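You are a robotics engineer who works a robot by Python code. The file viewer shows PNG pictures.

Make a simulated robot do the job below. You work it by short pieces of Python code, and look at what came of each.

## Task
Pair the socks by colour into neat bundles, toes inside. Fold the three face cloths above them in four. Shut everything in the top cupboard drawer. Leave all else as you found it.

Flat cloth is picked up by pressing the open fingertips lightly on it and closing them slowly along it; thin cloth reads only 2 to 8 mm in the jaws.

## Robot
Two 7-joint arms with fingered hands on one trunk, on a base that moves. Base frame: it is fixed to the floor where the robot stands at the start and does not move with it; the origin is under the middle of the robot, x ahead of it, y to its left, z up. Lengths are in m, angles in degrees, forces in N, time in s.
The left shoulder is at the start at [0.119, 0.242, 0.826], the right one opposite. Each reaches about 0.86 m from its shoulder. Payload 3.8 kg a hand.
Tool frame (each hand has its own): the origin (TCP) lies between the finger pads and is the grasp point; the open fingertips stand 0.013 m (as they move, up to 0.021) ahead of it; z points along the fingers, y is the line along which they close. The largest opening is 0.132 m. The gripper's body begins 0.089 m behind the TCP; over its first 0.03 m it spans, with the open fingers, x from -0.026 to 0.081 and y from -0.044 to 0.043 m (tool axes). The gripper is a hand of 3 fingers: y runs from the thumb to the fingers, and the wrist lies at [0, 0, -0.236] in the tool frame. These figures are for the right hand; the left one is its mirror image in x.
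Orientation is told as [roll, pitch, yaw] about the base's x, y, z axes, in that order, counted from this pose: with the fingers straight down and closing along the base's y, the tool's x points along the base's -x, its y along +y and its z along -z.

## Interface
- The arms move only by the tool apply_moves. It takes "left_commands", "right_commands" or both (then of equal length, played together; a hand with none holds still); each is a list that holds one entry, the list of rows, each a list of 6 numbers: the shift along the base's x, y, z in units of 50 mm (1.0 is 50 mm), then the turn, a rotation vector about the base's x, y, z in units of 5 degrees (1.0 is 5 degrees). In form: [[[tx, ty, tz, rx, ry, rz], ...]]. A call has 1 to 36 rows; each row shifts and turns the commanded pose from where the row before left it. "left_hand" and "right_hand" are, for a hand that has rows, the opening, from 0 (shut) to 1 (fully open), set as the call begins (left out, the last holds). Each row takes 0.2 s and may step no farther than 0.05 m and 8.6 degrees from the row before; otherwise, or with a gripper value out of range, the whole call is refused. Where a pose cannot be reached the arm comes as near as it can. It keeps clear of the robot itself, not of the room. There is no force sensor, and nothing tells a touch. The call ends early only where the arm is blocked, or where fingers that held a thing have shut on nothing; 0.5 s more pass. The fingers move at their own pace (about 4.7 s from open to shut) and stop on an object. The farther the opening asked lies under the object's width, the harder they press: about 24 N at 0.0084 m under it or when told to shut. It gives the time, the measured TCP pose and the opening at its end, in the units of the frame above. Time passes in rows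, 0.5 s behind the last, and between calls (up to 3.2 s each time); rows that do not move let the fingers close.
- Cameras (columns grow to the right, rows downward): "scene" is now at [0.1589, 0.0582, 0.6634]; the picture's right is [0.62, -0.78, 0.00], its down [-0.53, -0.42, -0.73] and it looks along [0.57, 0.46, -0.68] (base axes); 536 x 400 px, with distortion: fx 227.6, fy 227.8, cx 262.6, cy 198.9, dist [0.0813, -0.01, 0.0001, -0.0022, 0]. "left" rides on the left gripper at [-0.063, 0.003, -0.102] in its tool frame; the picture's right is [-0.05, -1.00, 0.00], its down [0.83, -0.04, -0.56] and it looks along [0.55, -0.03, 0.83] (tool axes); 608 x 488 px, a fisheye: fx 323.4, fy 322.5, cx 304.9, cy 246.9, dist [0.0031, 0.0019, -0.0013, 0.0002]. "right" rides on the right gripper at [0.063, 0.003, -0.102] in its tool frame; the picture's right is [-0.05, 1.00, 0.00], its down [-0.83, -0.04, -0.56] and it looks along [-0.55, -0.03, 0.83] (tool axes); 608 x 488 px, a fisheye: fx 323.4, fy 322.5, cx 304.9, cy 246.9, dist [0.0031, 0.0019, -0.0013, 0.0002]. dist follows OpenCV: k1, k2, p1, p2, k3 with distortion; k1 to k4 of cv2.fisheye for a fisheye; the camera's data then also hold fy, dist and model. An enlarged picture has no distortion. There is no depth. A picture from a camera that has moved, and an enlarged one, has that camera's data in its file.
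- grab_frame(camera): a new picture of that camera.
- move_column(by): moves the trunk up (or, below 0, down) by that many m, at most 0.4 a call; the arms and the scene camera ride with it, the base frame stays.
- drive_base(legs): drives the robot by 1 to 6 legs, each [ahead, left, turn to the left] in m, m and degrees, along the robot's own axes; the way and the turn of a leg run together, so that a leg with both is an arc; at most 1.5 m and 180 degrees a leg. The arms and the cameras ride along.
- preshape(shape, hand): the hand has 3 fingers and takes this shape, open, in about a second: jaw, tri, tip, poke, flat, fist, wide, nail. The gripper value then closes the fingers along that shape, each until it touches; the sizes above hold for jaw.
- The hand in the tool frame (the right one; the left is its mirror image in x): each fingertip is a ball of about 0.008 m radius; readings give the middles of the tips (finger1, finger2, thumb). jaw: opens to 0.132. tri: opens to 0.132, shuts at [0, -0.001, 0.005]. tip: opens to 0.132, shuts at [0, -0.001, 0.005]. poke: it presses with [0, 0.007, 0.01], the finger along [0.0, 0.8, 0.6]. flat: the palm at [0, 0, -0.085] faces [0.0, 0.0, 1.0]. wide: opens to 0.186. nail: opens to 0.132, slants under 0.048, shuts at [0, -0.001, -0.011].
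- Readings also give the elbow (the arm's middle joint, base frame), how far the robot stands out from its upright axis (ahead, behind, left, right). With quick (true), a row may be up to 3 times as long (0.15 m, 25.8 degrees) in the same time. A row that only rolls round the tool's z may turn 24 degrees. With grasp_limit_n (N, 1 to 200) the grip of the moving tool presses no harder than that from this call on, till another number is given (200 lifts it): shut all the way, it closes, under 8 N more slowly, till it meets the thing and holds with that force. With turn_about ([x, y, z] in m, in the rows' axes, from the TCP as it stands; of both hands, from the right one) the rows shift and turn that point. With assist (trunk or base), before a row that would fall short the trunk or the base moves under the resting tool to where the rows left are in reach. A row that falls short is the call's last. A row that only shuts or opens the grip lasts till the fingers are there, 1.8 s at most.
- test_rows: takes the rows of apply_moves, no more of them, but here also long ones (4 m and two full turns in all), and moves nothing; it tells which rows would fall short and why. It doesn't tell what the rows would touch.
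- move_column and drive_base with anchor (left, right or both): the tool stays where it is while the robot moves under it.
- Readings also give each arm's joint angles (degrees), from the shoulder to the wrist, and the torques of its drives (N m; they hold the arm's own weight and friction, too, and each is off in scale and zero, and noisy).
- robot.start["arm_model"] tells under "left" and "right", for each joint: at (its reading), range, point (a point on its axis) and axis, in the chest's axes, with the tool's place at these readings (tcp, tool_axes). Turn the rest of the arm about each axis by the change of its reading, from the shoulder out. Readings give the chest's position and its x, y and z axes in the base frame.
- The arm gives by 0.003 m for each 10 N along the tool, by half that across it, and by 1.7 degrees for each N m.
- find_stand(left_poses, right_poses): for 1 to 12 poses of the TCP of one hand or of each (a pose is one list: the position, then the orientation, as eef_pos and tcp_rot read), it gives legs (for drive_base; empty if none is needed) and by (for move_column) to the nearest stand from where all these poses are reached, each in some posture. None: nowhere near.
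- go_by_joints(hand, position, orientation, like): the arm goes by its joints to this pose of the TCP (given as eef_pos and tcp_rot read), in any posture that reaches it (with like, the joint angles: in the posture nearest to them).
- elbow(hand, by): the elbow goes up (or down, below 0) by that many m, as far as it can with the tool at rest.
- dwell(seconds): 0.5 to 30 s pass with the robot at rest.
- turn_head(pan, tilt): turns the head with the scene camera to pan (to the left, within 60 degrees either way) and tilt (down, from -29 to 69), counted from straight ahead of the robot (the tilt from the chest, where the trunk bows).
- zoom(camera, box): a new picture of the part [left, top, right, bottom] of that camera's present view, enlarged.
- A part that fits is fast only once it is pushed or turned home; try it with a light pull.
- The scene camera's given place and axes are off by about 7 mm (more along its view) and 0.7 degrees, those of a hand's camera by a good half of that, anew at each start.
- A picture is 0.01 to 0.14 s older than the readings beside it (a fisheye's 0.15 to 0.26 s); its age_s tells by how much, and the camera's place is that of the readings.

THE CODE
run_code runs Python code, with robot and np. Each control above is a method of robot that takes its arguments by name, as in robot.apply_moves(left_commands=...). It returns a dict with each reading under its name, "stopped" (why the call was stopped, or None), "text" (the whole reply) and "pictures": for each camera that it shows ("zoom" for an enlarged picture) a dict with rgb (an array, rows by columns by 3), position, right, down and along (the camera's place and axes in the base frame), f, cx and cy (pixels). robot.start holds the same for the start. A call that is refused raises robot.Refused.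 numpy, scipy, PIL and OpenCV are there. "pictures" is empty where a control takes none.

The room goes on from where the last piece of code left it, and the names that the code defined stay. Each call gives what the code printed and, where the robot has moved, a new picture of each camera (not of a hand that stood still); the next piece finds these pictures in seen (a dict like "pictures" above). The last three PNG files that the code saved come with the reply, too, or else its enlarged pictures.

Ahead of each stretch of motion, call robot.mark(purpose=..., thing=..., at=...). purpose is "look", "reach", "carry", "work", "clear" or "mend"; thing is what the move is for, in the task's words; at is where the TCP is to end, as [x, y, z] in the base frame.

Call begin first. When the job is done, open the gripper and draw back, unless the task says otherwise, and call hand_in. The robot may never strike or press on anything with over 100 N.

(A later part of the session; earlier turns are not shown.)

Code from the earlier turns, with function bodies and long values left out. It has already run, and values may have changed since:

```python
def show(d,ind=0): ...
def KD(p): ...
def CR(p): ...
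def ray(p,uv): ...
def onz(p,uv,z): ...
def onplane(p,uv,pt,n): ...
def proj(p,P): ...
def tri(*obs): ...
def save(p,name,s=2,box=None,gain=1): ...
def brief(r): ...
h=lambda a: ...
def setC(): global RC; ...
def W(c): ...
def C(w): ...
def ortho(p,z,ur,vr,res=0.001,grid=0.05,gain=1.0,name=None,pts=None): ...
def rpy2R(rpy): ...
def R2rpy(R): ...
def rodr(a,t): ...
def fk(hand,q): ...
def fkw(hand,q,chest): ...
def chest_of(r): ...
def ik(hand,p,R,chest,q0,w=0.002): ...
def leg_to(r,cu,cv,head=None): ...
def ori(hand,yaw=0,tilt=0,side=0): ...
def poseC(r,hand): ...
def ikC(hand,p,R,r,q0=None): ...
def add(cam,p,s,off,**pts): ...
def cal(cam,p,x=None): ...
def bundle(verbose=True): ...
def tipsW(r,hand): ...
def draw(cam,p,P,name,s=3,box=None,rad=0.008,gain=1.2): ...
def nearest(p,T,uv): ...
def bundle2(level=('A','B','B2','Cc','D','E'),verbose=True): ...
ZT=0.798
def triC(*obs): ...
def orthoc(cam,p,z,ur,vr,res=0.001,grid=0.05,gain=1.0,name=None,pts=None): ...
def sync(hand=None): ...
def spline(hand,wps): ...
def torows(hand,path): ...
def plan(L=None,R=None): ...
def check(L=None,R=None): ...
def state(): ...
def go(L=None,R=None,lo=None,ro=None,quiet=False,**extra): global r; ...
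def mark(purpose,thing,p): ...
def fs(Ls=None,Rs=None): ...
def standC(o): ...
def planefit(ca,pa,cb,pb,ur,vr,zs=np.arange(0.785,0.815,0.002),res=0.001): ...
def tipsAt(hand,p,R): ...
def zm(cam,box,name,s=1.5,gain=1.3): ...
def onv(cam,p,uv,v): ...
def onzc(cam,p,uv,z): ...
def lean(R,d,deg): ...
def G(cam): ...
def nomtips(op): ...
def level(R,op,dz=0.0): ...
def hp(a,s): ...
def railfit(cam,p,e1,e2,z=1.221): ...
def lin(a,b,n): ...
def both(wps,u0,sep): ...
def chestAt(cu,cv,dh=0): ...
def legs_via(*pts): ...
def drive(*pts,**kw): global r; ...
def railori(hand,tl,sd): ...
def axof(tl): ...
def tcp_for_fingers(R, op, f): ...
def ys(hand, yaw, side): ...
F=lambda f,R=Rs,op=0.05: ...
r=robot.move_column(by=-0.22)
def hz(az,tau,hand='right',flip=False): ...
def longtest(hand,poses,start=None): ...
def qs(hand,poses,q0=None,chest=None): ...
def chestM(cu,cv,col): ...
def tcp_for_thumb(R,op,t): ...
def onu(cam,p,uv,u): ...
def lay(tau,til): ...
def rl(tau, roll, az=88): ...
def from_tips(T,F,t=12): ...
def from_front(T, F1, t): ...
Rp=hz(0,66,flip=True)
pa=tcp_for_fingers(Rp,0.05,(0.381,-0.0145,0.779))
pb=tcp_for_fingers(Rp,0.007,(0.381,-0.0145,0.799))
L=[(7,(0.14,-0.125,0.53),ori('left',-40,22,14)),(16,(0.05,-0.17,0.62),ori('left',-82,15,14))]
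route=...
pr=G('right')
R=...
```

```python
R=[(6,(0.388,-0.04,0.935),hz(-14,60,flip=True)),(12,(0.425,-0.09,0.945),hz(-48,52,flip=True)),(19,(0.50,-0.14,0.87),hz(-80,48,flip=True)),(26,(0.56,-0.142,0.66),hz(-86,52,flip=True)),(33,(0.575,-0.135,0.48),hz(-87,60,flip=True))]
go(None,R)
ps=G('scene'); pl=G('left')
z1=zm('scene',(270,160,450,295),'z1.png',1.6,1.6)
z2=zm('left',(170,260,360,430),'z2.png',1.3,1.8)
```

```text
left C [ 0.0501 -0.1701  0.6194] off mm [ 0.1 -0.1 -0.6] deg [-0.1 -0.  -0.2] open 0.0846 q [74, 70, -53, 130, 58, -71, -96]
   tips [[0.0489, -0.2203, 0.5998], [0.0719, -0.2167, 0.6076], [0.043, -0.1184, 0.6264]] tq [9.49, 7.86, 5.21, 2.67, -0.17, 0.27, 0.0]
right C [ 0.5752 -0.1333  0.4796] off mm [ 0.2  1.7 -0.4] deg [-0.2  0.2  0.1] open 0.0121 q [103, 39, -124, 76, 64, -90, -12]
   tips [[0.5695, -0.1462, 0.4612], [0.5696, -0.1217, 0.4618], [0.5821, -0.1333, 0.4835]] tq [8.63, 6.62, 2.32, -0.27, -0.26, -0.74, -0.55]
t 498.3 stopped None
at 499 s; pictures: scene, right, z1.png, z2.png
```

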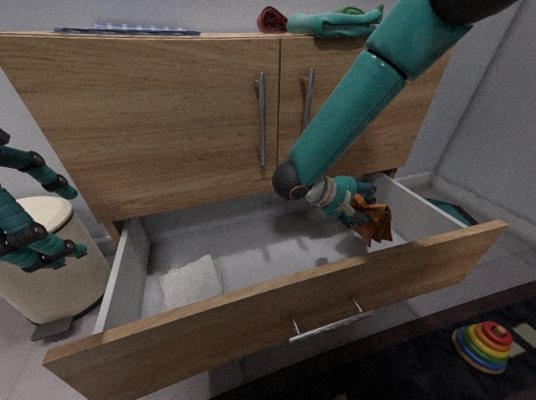

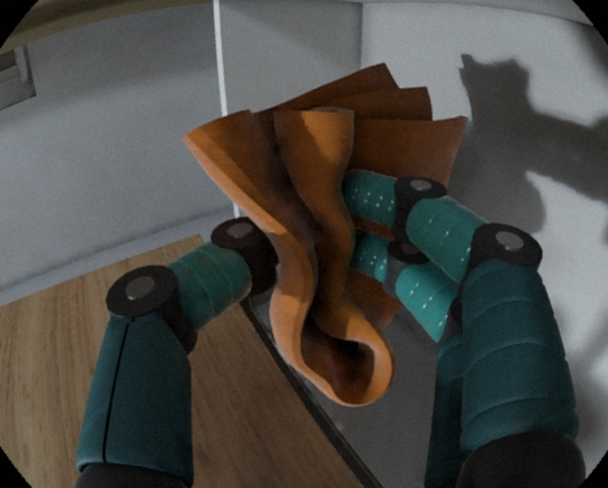

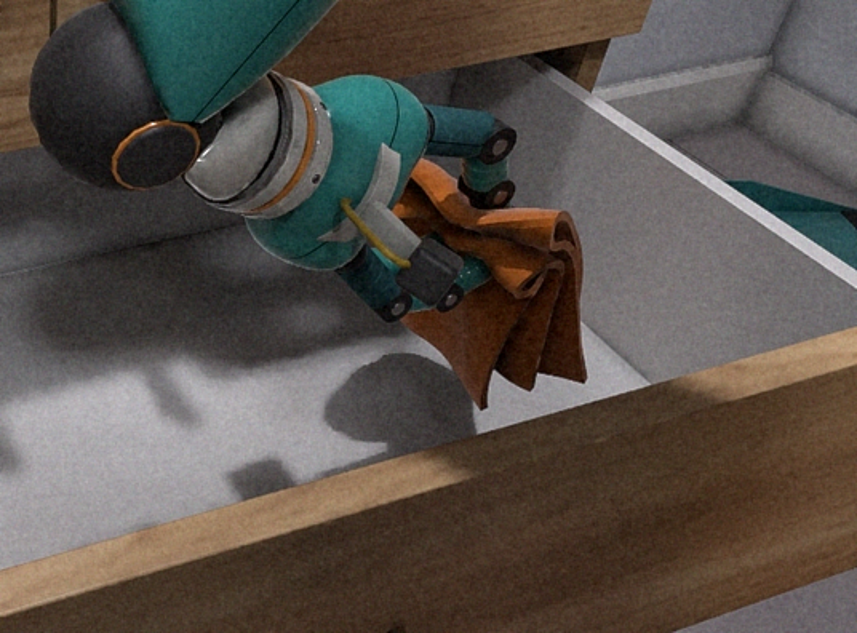

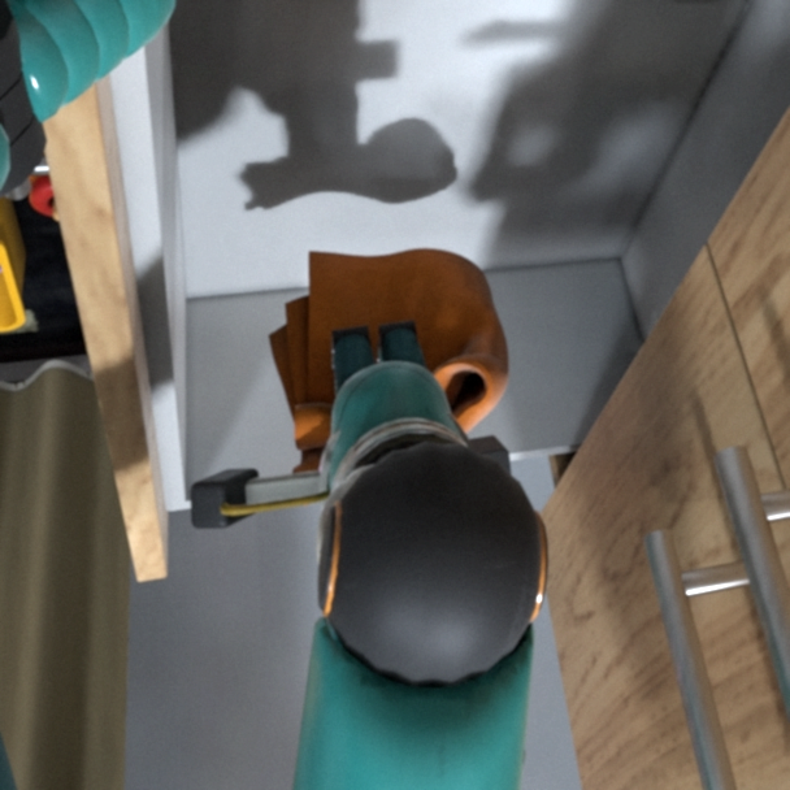

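```python
pr=G('right')
print('L4',triC(('right',pr,(467,118)),('scene',z1,hp((483,408),1.6)),('left',z2,hp((310,251),1.3))))
print('L3',triC(('right',pr,(427,87)),('scene',z1,hp((531,389),1.6)),('left',z2,hp((287,303),1.3))))
print('L2',triC(('right',pr,(384,64)),('scene',z1,hp((585,382),1.6)),('left',z2,hp((270,333),1.3))))
print('near low',triC(('right',pr,(352,110)),('scene',z1,hp((522,297),1.6))))
print('spine far',triC(('right',pr,(400,305)),('left',z2,hp((450,255),1.3))))
print('wall',onzc('right',pr,(221,100),0.448),onzc('right',pr,(361,30),0.307),onzc('scene',z1,hp((650,383),1.6),0.307),onzc('scene',z1,hp((700,180),1.6),0.448))
```

```text
L4 (array([ 0.5872, -0.1586,  0.3698]), [0.0016, 0.0011, 0.0021])
L3 (array([ 0.5966, -0.1733,  0.3964]), [0.0019, 0.0012, 0.0028])
L2 (array([ 0.6203, -0.1822,  0.4029]), [0.0016, 0.0017, 0.0024])
near low (array([ 0.5658, -0.1748,  0.4679]), [0.0001, 0.0001])
spine far (array([ 0.5643, -0.0734,  0.409 ]), [0.0162, 0.0162])
wall [[ 0.766  -0.1483  0.448 ]] [[ 0.7549 -0.2074  0.307 ]] [[ 0.7504 -0.1322  0.307 ]] [[ 0.7481 -0.1087  0.448 ]]
at 499 s; pictures: none, as the robot has not moved
```

```python
fz=lambda tau,az=-87: hz(az,tau,flip=True)
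R=[(7,(0.68,-0.130,0.565),fz(64)),(12,(0.778,-0.126,0.56),fz(68)),(16,(0.782,-0.124,0.51),fz(68)),(24,(0.705,-0.122,0.482),fz(68))]
R2=[(5,(0.712,-0.122,0.44),fz(65)),(12,(0.706,-0.122,0.378),fz(52))]
R3=[((0.69,-0.122,0.35),fz(47)),((0.62,-0.122,0.342),fz(48)),((0.43,-0.122,0.342),fz(46)),((0.375,-0.122,0.349),fz(35))]
longtest('right',[(p,Rr) for _,p,Rr in R+R2]+R3); qs('right',[(p,Rr) for _,p,Rr in R+R2]+R3)
check(None,R); go(None,R)
z1=zm('scene',(330,150,500,280),'z1.png',1.6,1.6)
```

```text
every row is in reach
right fingertips at the last pose, as now bent (base frame): [[0.626, -0.023, 0.335], [0.632, 0.0, 0.335], [0.65, -0.016, 0.351]]
[ 0.68  -0.13   0.565] wrist [ 0.47 -0.14  0.67] q [112, 56, -131, 90, 59, -90, -14] err 0.000 0.0
[ 0.778 -0.126  0.56 ] wrist [ 0.56 -0.14  0.65] q [108, 61, -135, 81, 54, -82, -19] err 0.000 0.0
[ 0.782 -0.124  0.51 ] wrist [ 0.56 -0.14  0.6 ] q [101, 54, -134, 70, 55, -78, -19] err 0.000 0.0
[ 0.705 -0.122  0.482] wrist [ 0.49 -0.13  0.57] q [99, 45, -131, 67, 58, -84, -17] err 0.000 0.0
[ 0.712 -0.122  0.44 ] wrist [ 0.5  -0.13  0.54] q [93, 42, -129, 57, 59, -77, -20] err 0.000 0.0
[ 0.706 -0.122  0.378] wrist [ 0.52 -0.13  0.52] q [88, 41, -125, 49, 61, -63, -26] err 0.000 0.0
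[ 0.69  -0.122  0.35 ] wrist [ 0.52 -0.13  0.51] q [86, 39, -122, 44, 64, -58, -30] err 0.000 0.0
[ 0.62  -0.122  0.342] wrist [ 0.44 -0.13  0.5 ] q [86, 31, -122, 42, 64, -65, -27] err 0.000 0.0
[ 0.43  -0.122  0.342] wrist [ 0.26 -0.13  0.51] q [86, 6, -117, 21, 69, -75, -32] err 0.000 0.0
[ 0.375 -0.122  0.349] wrist [ 0.24 -0.13  0.54] q [92, 13, -113, 40, 71, -72, -25] err 0.000 0.0
right_commands 24 max step 0.026 m 1.0 deg
every row is in reach
right fingertips at the last pose, as now bent (base frame): [[0.956, -0.104, 0.463], [0.962, -0.081, 0.464], [0.968, -0.094, 0.488]]
left C [ 0.0503 -0.1702  0.6194] off mm [ 0.3 -0.2 -0.6] deg [-0.1 -0.  -0.2] open 0.0846 q [73, 70, -53, 130, 57, -71, -96]
   tips [[0.049, -0.2203, 0.5998], [0.072, -0.2167, 0.6076], [0.0431, -0.1185, 0.6264]] tq [9.62, 7.83, 5.13, 2.75, -0.15, 0.23, 0.03]
right C [ 0.7055 -0.1213  0.4825] off mm [0.5 0.7 0.5] deg [0.1 0.  0.1] open 0.0117 q [94, 48, -120, 66, 50, -88, -21]
   tips [[0.7034, -0.1334, 0.4646], [0.7025, -0.1094, 0.4643], [0.7118, -0.1213, 0.4873]] tq [7.95, 8.28, 1.71, -1.05, -0.38, -0.66, -0.57]
t 504.4 stopped None
at 504 s; pictures: scene, right, z1.png
```

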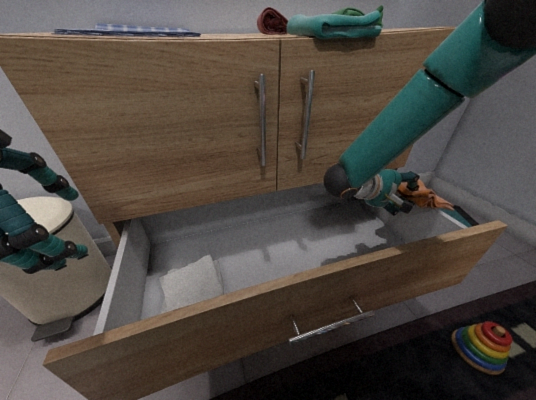

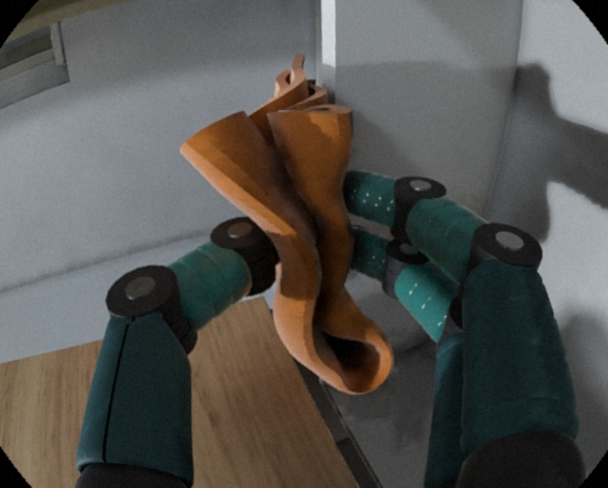

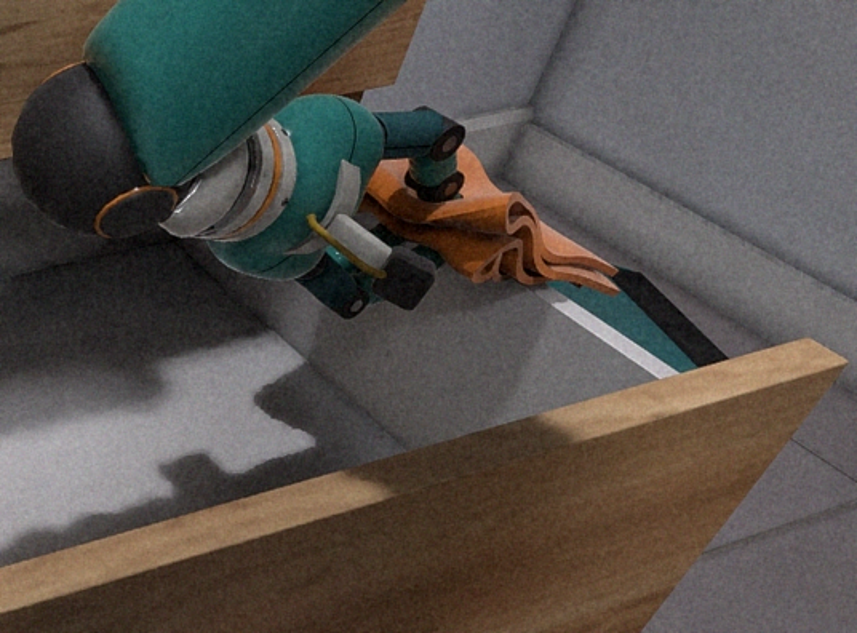

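```python
z1=zm('scene',(400,175,465,225),'z1.png',1.6,1.7)
z3=zm('right',(250,35,370,145),'z3.png',1.2,1.7)
```

```text
at 504 s; pictures: z1.png, z3.png
```

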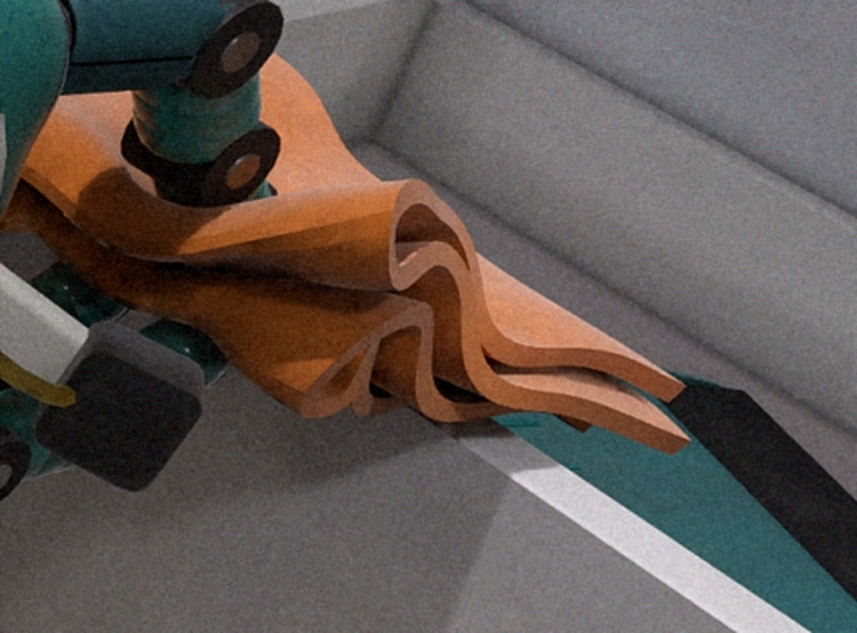

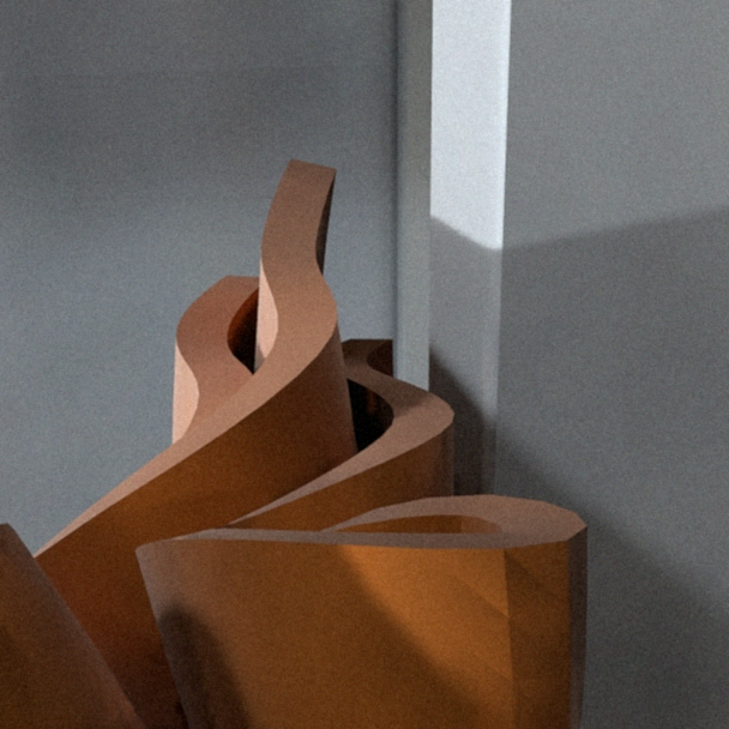

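```python
R=[(5,(0.712,-0.122,0.44),fz(65)),(12,(0.706,-0.122,0.378),fz(52)),(16,(0.688,-0.122,0.352),fz(48)),(23,(0.61,-0.122,0.345),fz(48)),(36,(0.435,-0.122,0.345),fz(47))]
check(None,R); go(None,R)
ps=G('scene'); pl=G('left')
z1=zm('scene',(240,190,400,300),'z1.png',1.6,1.6)
z2=zm('left',(170,200,360,370),'z2.png',1.3,1.8)
```

```text
right_commands 36 max step 0.018 m 2.2 deg
every row is in reach
right fingertips at the last pose, as now bent (base frame): [[0.688, -0.038, 0.329], [0.693, -0.014, 0.329], [0.708, -0.029, 0.348]]
left C [ 0.0501 -0.1703  0.6194] off mm [ 0.1 -0.3 -0.6] deg [-0.1 -0.  -0.2] open 0.0846 q [74, 70, -53, 130, 57, -71, -96]
   tips [[0.0488, -0.2204, 0.5998], [0.0718, -0.2168, 0.6076], [0.0429, -0.1185, 0.6264]] tq [9.61, 7.77, 5.17, 2.76, -0.15, 0.29, 0.0]
right C [ 0.4354 -0.1209  0.3456] off mm [0.4 1.1 0.6] deg [ 0.1 -0.2  0.2] open 0.0117 q [84, 6, -106, 18, 58, -77, -34]
   tips [[0.4267, -0.1336, 0.3284], [0.4257, -0.1096, 0.3281], [0.4414, -0.1202, 0.3477]] tq [8.26, 3.17, 1.41, -0.35, -0.62, -0.47, -0.43]
t 511.9 stopped None
at 512 s; pictures: scene, right, z1.png, z2.png
```

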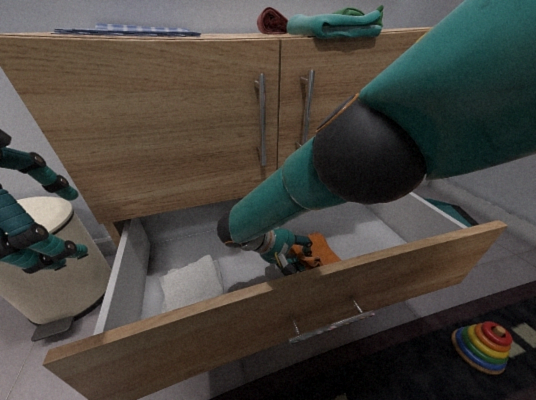

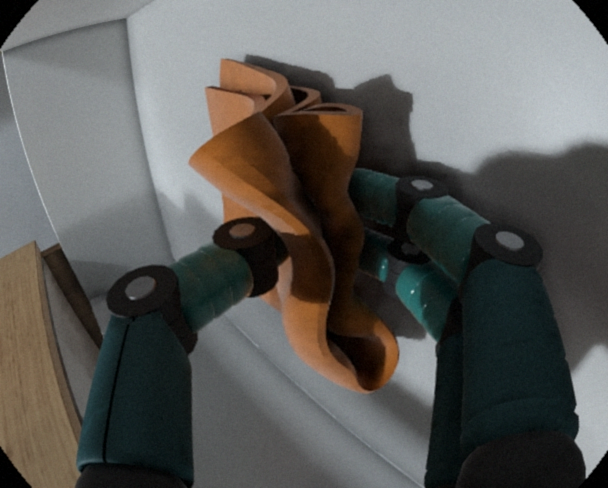

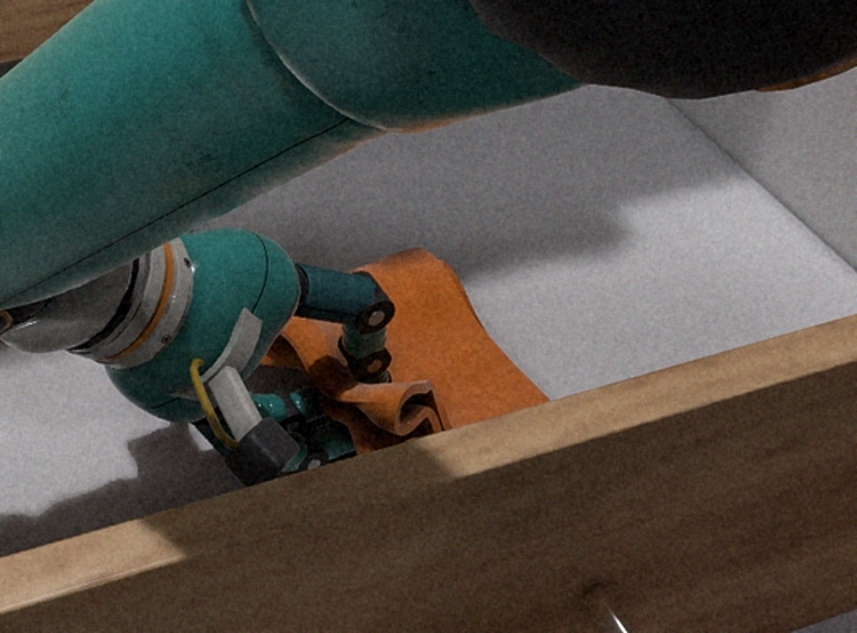

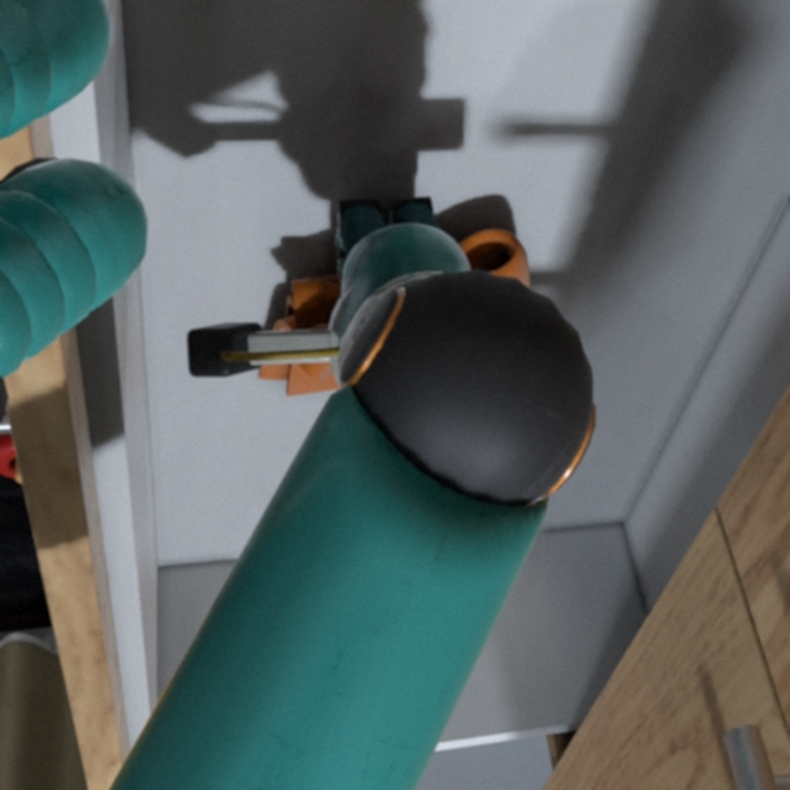

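```python
mark('clear','orange face cloth',(0.41,-0.13,0.46))
Ra=fz(42); Rb=fz(34)
R=[(4,tcp_for_fingers(Ra,0.032,(0.415,-0.122,0.324)),Ra),(10,tcp_for_fingers(Rb,0.05,(0.372,-0.122,0.325)),Rb),(17,(0.41,-0.135,0.46),fz(26,-80))]
print([x[1] for x in R]); check(None,R); go(None,R,ro=0.05)
pr=G('right')
orthoc('right',pr,0.322,(0.34,0.62),(-0.24,0.02),0.0004,0.02,1.3,'or.png')
```

```text
[array([ 0.4297, -0.1212,  0.344 ]), array([ 0.3968, -0.1207,  0.3478]), (0.41, -0.135, 0.46)]
right_commands 17 max step 0.024 m 2.0 deg
every row is in reach
right fingertips at the last pose, as now bent (base frame): [[0.656, -0.045, 0.447], [0.658, -0.021, 0.447], [0.679, -0.035, 0.46]]
left C [ 0.05   -0.1702  0.6193] off mm [ 0.  -0.2 -0.7] deg [-0.1 -0.  -0.2] open 0.0846 q [74, 70, -53, 130, 57, -71, -96]
   tips [[0.0488, -0.2203, 0.5997], [0.0718, -0.2167, 0.6075], [0.0429, -0.1184, 0.6263]] tq [9.69, 7.2, 5.13, 2.66, -0.15, 0.2, 0.04]
right C [ 0.41   -0.133   0.4598] off mm [-0.   2.  -0.2] deg [ 0.1 -0.2 -0. ] open 0.0511 q [101, 43, -104, 89, 62, -78, -18]
   tips [[0.3835, -0.1499, 0.4401], [0.3809, -0.1264, 0.4407], [0.4412, -0.1266, 0.4715]] tq [9.18, 5.64, 3.94, 0.4, -0.19, -0.25, -0.59]
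t 515.8 stopped None
at 516 s; pictures: scene, right, or.png
```

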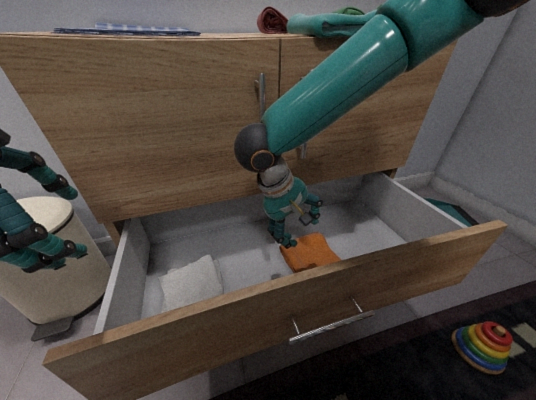

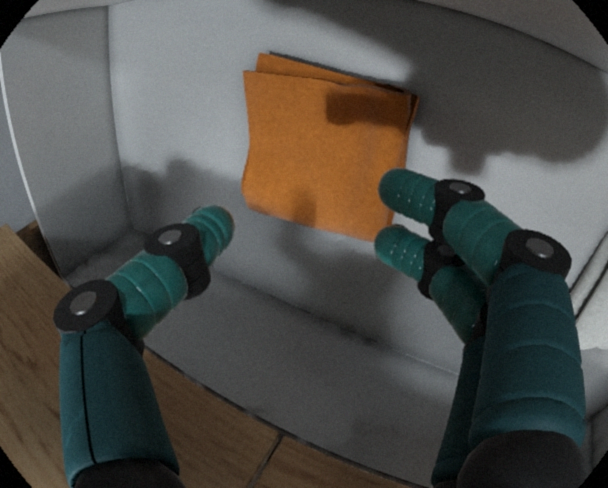

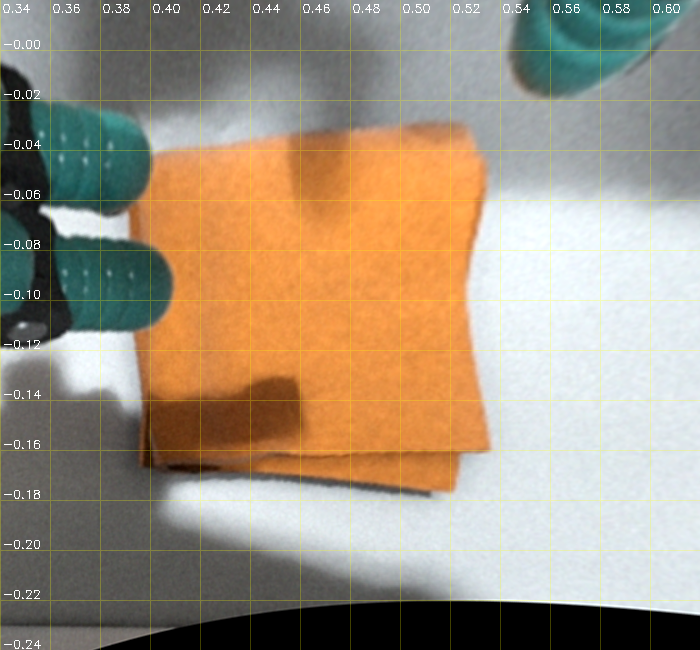

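```python
mark('reach','teal face cloth',(0.535,-0.014,0.813))
R=[(8,(0.47,-0.14,0.62),fz(32,-62)),(15,(0.52,-0.11,0.745),fz(48,-28)),(22,(0.535,-0.068,0.81),fz(64,-2))]
qs('right',[(p,Rr) for _,p,Rr in R]); check(None,R); go(None,R)
pr=G('right'); ps=G('scene'); pl=G('left')
z1=zm('scene',(280,0,410,80),'z1.png',1.6,1.5)
z2=zm('left',(190,200,340,320),'z2.png',1.3,1.8)
```

```text
[ 0.47 -0.14  0.62] wrist [ 0.36 -0.2   0.82] q [116, 65, -105, 121, 59, -89, -28] err 0.000 0.0
[ 0.52  -0.11   0.745] wrist [ 0.44 -0.26  0.9 ] q [126, 89, -108, 141, 35, -86, -60] err 0.000 0.0
[ 0.535 -0.068  0.81 ] wrist [ 0.53 -0.28  0.91] q [124, 110, -109, 141, 9, -54, -79] err 0.000 0.0
right_commands 22 max step 0.028 m 6.0 deg
every row is in reach
right fingertips at the last pose, as now bent (base frame): [[0.818, -0.012, 0.777], [0.795, -0.005, 0.778], [0.815, 0.019, 0.839]]
left C [ 0.05   -0.1702  0.6194] off mm [ 0.  -0.2 -0.6] deg [-0.1 -0.  -0.2] open 0.0846 q [74, 70, -53, 130, 57, -71, -96]
   tips [[0.0488, -0.2203, 0.5998], [0.0718, -0.2167, 0.6076], [0.0429, -0.1184, 0.6264]] tq [9.8, 7.06, 5.02, 2.72, -0.12, 0.22, -0.01]
right C [ 0.5361 -0.0663  0.8096] off mm [ 1.1  1.7 -0.4] deg [-0.1 -0.1  0.1] open 0.0511 q [128, 110, -114, 141, 8, -53, -79]
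   tips [[0.5479, -0.0775, 0.7763], [0.5243, -0.0759, 0.7777], [0.5358, -0.0481, 0.8384]] tq [3.15, 3.41, 4.25, 0.02, -1.04, -0.05, -0.53]
t 520.5 stopped None
at 521 s; pictures: scene, right, z1.png, z2.png
```

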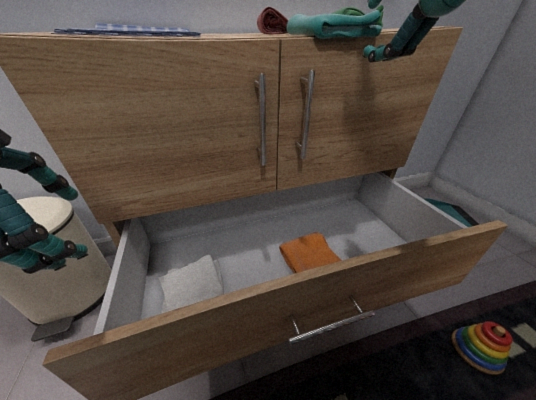

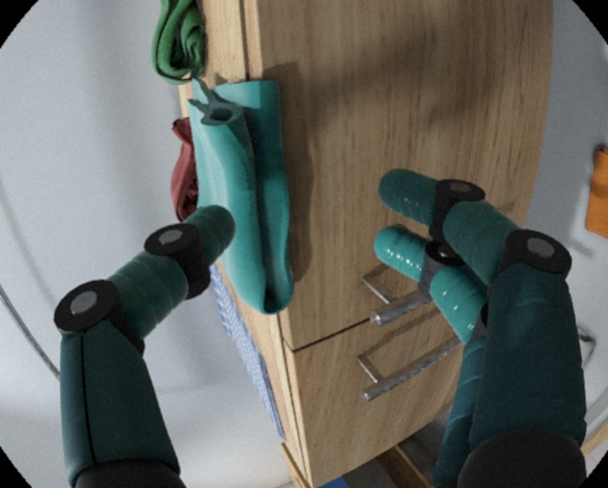

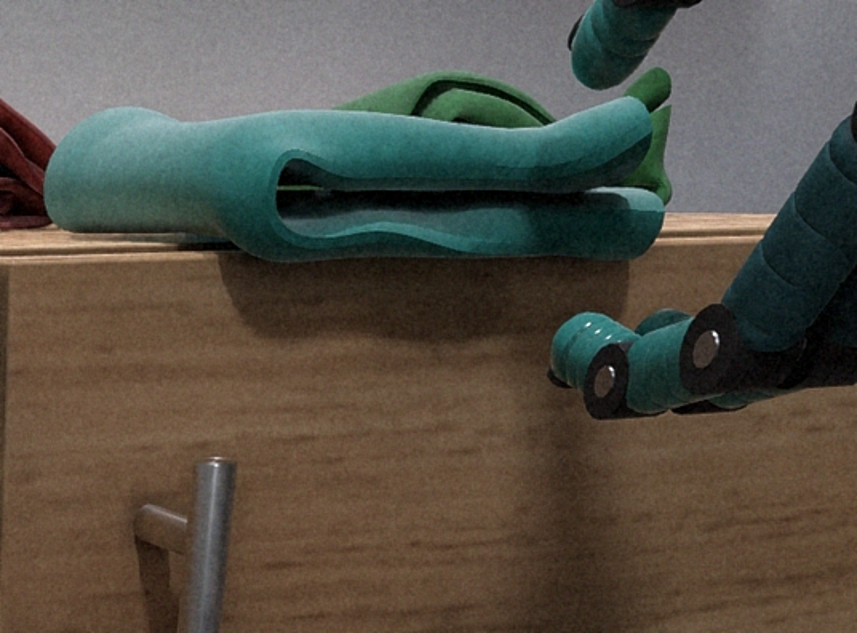

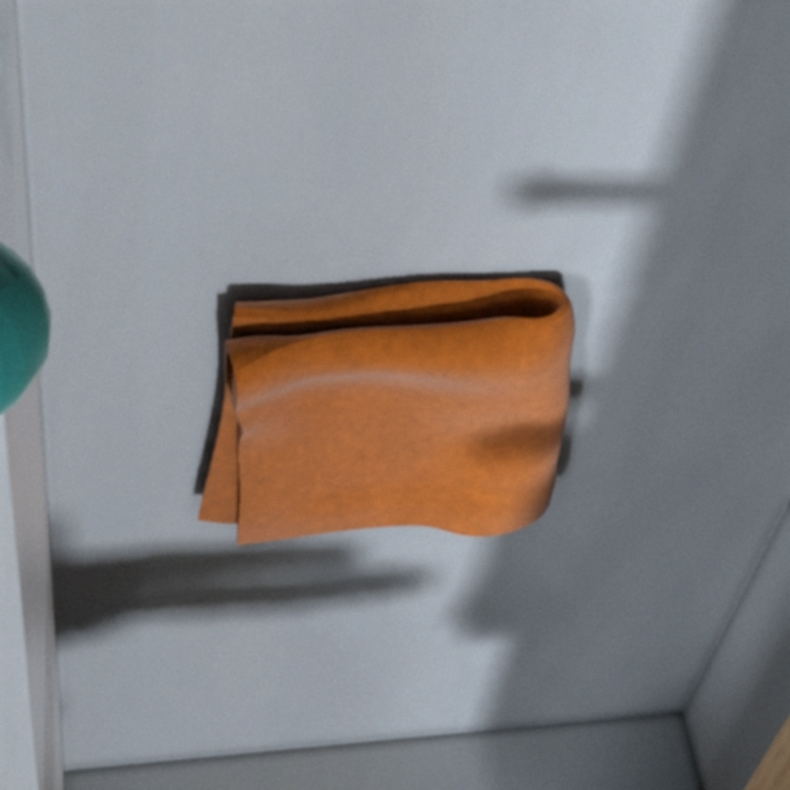

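```python
print('lowR',triC(('right',pr,(279,82)),('scene',z1,hp((660,240),1.6))))
print('upR',triC(('right',pr,(243,112)),('scene',z1,hp((650,130),1.6))))
print('L',triC(('right',pr,(275,312)),('scene',z1,hp((275,205),1.6))))
for v in (-0.02,-0.025,-0.03): print(v,'low',onv('right',pr,(288,200),v).round(3),'up',onv('right',pr,(257,200),v).round(3),'lowR',onv('right',pr,(279,82),v).round(3),'L',onv('right',pr,(275,312),v).round(3))
print('edge',onv('right',pr,(262,50),-0.003).round(3),onzc('right',pr,(262,50),ZT).round(3),'handle',triC(('right',pr,(376,319)),('scene',z1,hp((216,461),1.6))))
```

```text
lowR (array([ 0.5835, -0.0216,  0.7968]), [0.0009, 0.0009])
upR (array([ 0.572 , -0.0237,  0.818 ]), [0.0042, 0.0042])
L (array([ 0.4607, -0.0226,  0.8099]), [0.0024, 0.0024])
-0.02 low [[ 0.526 -0.02   0.796]] up [[ 0.53  -0.02   0.812]] lowR [[ 0.584 -0.02   0.795]] L [[ 0.458 -0.02   0.812]]
-0.025 low [[ 0.529 -0.025  0.798]] up [[ 0.533 -0.025  0.813]] lowR [[ 0.584 -0.025  0.797]] L [[ 0.463 -0.025  0.813]]
-0.03 low [[ 0.531 -0.03   0.8  ]] up [[ 0.535 -0.03   0.815]] lowR [[ 0.584 -0.03   0.799]] L [[ 0.468 -0.03   0.814]]
edge [[ 0.6   -0.003  0.796]] [[ 0.6   -0.009  0.798]] handle (array([ 0.441 , -0.0422,  0.753 ]), [0.0002, 0.0002])
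at 521 s; pictures: none, as the robot has not moved
```

```python
Rp=fz(61,0)
pa=tcp_for_fingers(Rp,0.05,(0.535,-0.0135,0.779)); pm=tcp_for_fingers(Rp,0.039,(0.535,-0.0135,0.7745)); pb=tcp_for_fingers(Rp,0.012,(0.535,-0.0135,0.796))
print(pa,pm,pb)
go(None,[(7,pa,Rp)],quiet=True)
go(None,[(2,pm,Rp),(7,pb,Rp),(9,None,None)],ro=0,grasp_limit_n=10)
pr=G('right'); save(pr,'a.png',1.2)
mark('carry','teal face cloth',(0.62,-0.12,0.345))
go(None,[(6,(0.535,-0.022,0.865),fz(62,-3))],quiet=True)
print(r['right_opening'])
```

```text
[ 0.535  -0.0017  0.8105] [ 0.535  -0.0044  0.8012] [ 0.535  -0.0109  0.8109]
left C [ 0.05   -0.1704  0.6196] off mm [-0.  -0.4 -0.4] deg [-0.1 -0.  -0.2] open 0.0846 q [74, 70, -53, 130, 57, -71, -96]
   tips [[0.0487, -0.2205, 0.6], [0.0717, -0.2169, 0.6078], [0.0429, -0.1186, 0.6266]] tq [9.89, 7.52, 5.01, 2.81, -0.13, 0.25, 0.04]
right C [ 0.5358 -0.0122  0.8099] off mm [ 0.8 -1.3 -1. ] deg [-0.3 -0.1  0.1] open 0.0039 q [129, 103, -110, 129, 20, -46, -86]
   tips [[0.5475, -0.0136, 0.7923], [0.5239, -0.0133, 0.7935], [0.5354, -0.0002, 0.8193]] tq [5.88, 2.99, 5.37, -1.5, -1.8, -0.13, -0.65]
t 524.7 stopped None
0.0
at 526 s; pictures: scene, right, a.png
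```

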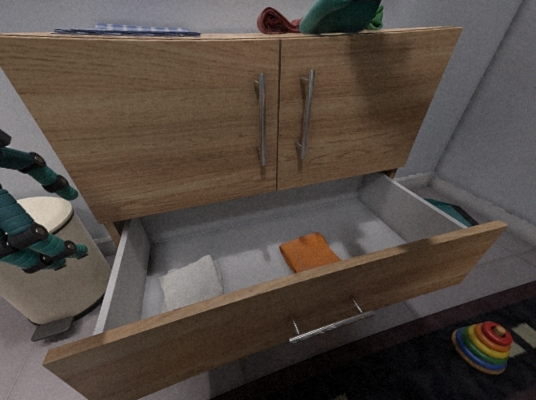

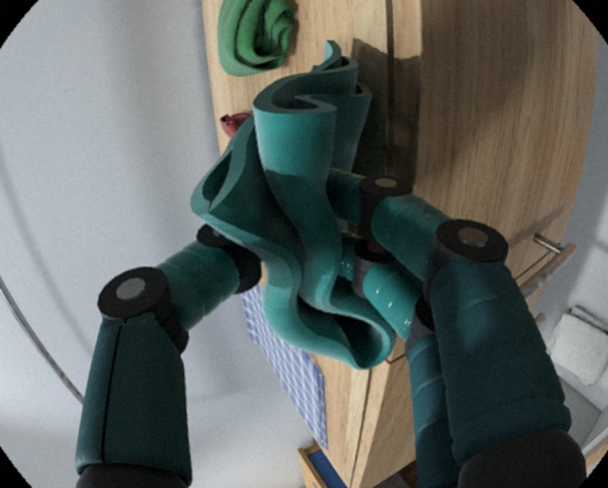

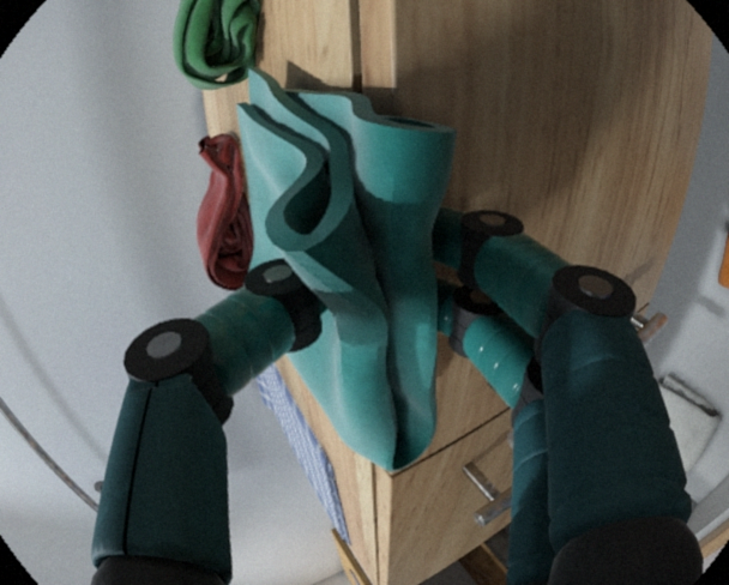

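```python
print(r['right_fingertips'])
R=[(6,(0.55,-0.055,0.925),fz(60,-18)),(13,(0.63,-0.12,0.90),fz(56,-58)),(20,(0.735,-0.135,0.76),fz(60,-84)),(27,(0.780,-0.128,0.58),fz(67)),(31,(0.782,-0.124,0.515),fz(68))]
qs('right',[(p,Rr) for _,p,Rr in R]); check(None,R); go(None,R)
z1=zm('scene',(380,150,520,255),'z1.png',1.6,1.6)
```

```text
[[0.0121, 0.0082, 0.0068], [-0.0113, 0.0078, 0.0066], [0.0003, -0.0154, 0.0055]]
[ 0.55  -0.055  0.925] wrist [ 0.49 -0.25  1.04] q [144, 105, -99, 137, 46, -77, -92] err 0.000 0.0
[ 0.63 -0.12  0.9 ] wrist [ 0.46 -0.22  1.03] q [143, 98, -101, 133, 55, -109, -65] err 0.000 0.0
[ 0.735 -0.135  0.76 ] wrist [ 0.53 -0.16  0.88] q [123, 91, -111, 114, 49, -105, -42] err 0.000 0.0
[ 0.78  -0.128  0.58 ] wrist [ 0.56 -0.14  0.67] q [99, 70, -114, 86, 43, -91, -27] err 0.000 0.0
[ 0.782 -0.124  0.515] wrist [ 0.56 -0.14  0.6 ] q [92, 60, -114, 71, 43, -86, -26] err 0.000 0.0
right_commands 31 max step 0.029 m 6.6 deg
every row is in reach
right fingertips at the last pose, as now bent (base frame): [[1.037, -0.125, 0.504], [1.042, -0.102, 0.505], [1.047, -0.115, 0.526]]
left C [ 0.0499 -0.1701  0.6194] off mm [-0.1 -0.1 -0.6] deg [-0.1 -0.  -0.2] open 0.0846 q [73, 70, -53, 130, 57, -71, -96]
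   tips [[0.0487, -0.2202, 0.5998], [0.0717, -0.2166, 0.6076], [0.0428, -0.1183, 0.6264]] tq [9.63, 7.86, 4.96, 2.83, -0.15, 0.25, 0.01]
right C [ 0.7828 -0.1218  0.5151] off mm [0.8 2.2 0.1] deg [-0.1  0.4  0.1] open 0.0 q [95, 59, -120, 70, 46, -83, -24]
   tips [[0.7866, -0.1337, 0.5049], [0.7853, -0.1104, 0.5054], [0.7934, -0.1214, 0.5259]] tq [7.76, 9.59, 1.62, -1.91, -0.53, -0.7, -0.54]
t 533.7 stopped None
at 534 s; pictures: scene, right, z1.png
```

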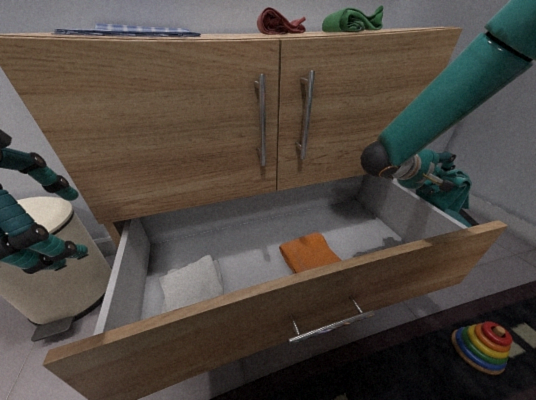

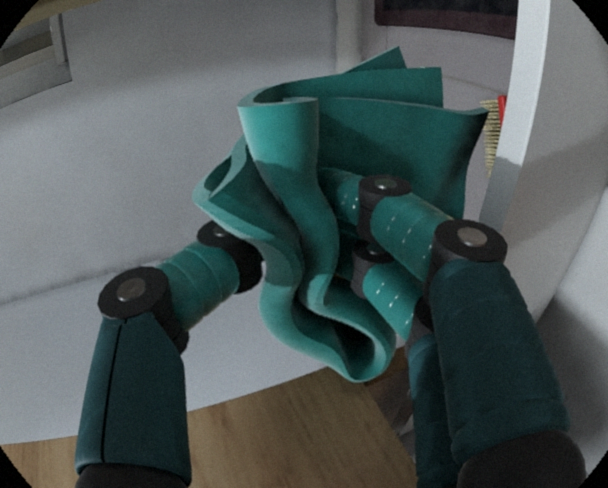

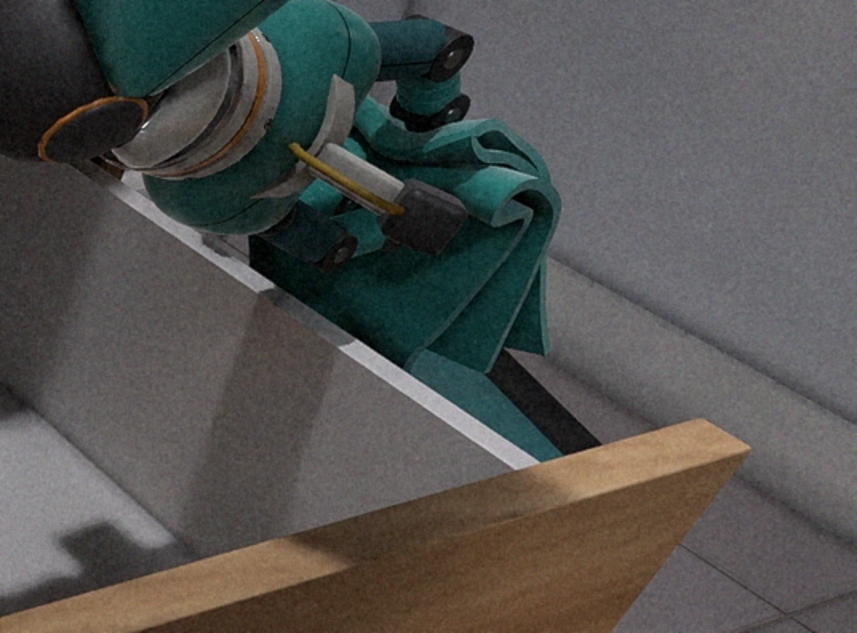

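```python
R=[(8,(0.708,-0.122,0.482),fz(68)),(13,(0.713,-0.122,0.44),fz(65)),(20,(0.706,-0.122,0.378),fz(52)),(24,(0.688,-0.122,0.350),fz(48)),(33,(0.612,-0.122,0.341),fz(44))]
check(None,R); go(None,R)
z1=zm('scene',(300,170,460,290),'z1.png',1.6,1.6)
```

```text
right_commands 33 max step 0.015 m 2.2 deg
every row is in reach
right fingertips at the last pose, as now bent (base frame): [[0.868, -0.082, 0.33], [0.873, -0.058, 0.33], [0.886, -0.073, 0.346]]
left C [ 0.0499 -0.1701  0.6194] off mm [-0.1 -0.1 -0.6] deg [-0.1 -0.  -0.2] open 0.0846 q [74, 70, -53, 130, 57, -71, -96]
   tips [[0.0487, -0.2202, 0.5998], [0.0717, -0.2166, 0.6076], [0.0428, -0.1183, 0.6264]] tq [9.6, 7.53, 5.11, 2.77, -0.14, 0.22, 0.0]
right C [ 0.612  -0.1202  0.3415] off mm [-0.   1.8  0.5] deg [-0.1 -0.2  0.1] open 0.0 q [83, 35, -108, 46, 56, -66, -30]
   tips [[0.6115, -0.1324, 0.3309], [0.6104, -0.109, 0.3313], [0.6246, -0.12, 0.3471]] tq [8.22, 7.45, 1.69, -1.09, -0.31, -0.43, -0.53]
t 540.9 stopped None
at 541 s; pictures: scene, right, z1.png
```

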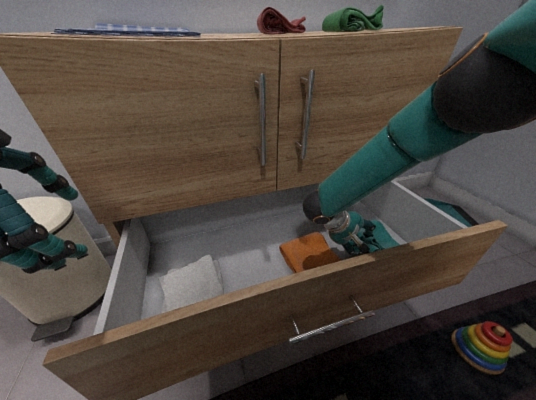

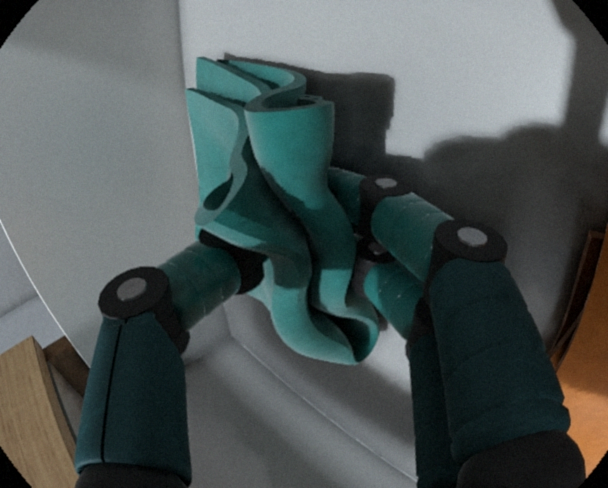

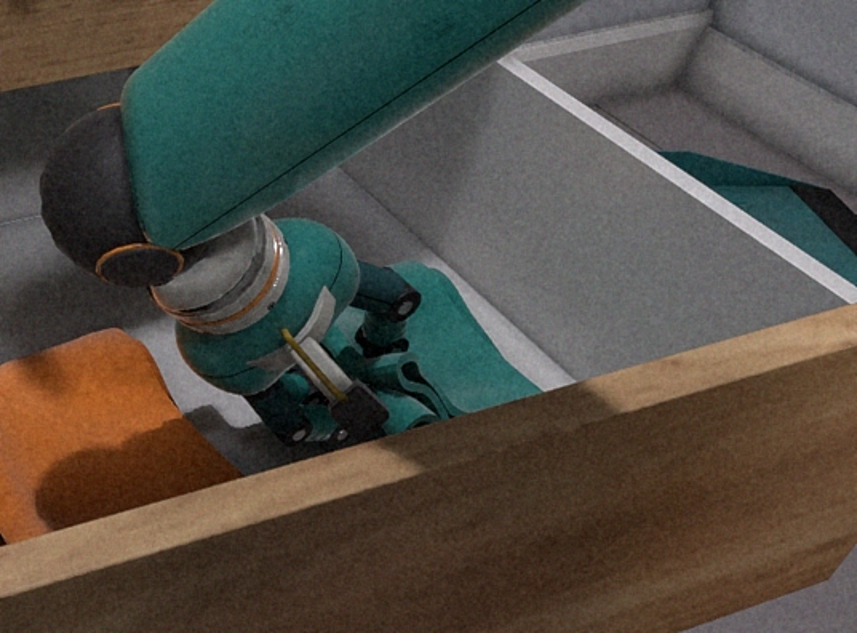

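```python
mark('clear','teal face cloth',(0.585,-0.135,0.46))
Ra=fz(36); Rb=fz(28)
R=[(4,tcp_for_fingers(Ra,0.026,(0.603,-0.122,0.325)),Ra),(10,tcp_for_fingers(Rb,0.046,(0.570,-0.122,0.328)),Rb),(17,(0.585,-0.135,0.46),fz(20,-78))]
print([x[1] for x in R]); check(None,R); go(None,R,ro=0.046)
pr=G('right')
orthoc('right',pr,0.322,(0.46,0.78),(-0.24,0.02),0.0004,0.02,1.3,'or.png')
z3=zm('right',(170,20,480,230),'z3.png',1.3,1.6)
```

```text
[array([ 0.6173, -0.1213,  0.3416]), array([ 0.5953, -0.1207,  0.3471]), (0.585, -0.135, 0.46)]
right_commands 17 max step 0.024 m 2.6 deg
every row is in reach
right fingertips at the last pose, as now bent (base frame): [[0.836, -0.088, 0.45], [0.838, -0.064, 0.45], [0.856, -0.077, 0.459]]
left C [ 0.0498 -0.1701  0.6193] off mm [-0.2 -0.1 -0.7] deg [-0.1 -0.  -0.2] open 0.0846 q [74, 70, -53, 130, 57, -71, -96]
   tips [[0.0486, -0.2202, 0.5997], [0.0716, -0.2167, 0.6075], [0.0427, -0.1184, 0.6263]] tq [9.96, 7.17, 5.1, 2.82, -0.14, 0.19, 0.03]
right C [ 0.5857 -0.1337  0.4599] off mm [ 0.7  1.3 -0.1] deg [-0.   0.2  0.1] open 0.046 q [95, 69, -103, 94, 59, -60, -37]
   tips [[0.5615, -0.1509, 0.4441], [0.5561, -0.1277, 0.4442], [0.6169, -0.1273, 0.4667]] tq [7.31, 9.23, 3.45, 0.0, -0.1, -0.25, -0.52]
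t 544.7 stopped None
at 545 s; pictures: scene, right, or.png, z3.png
```

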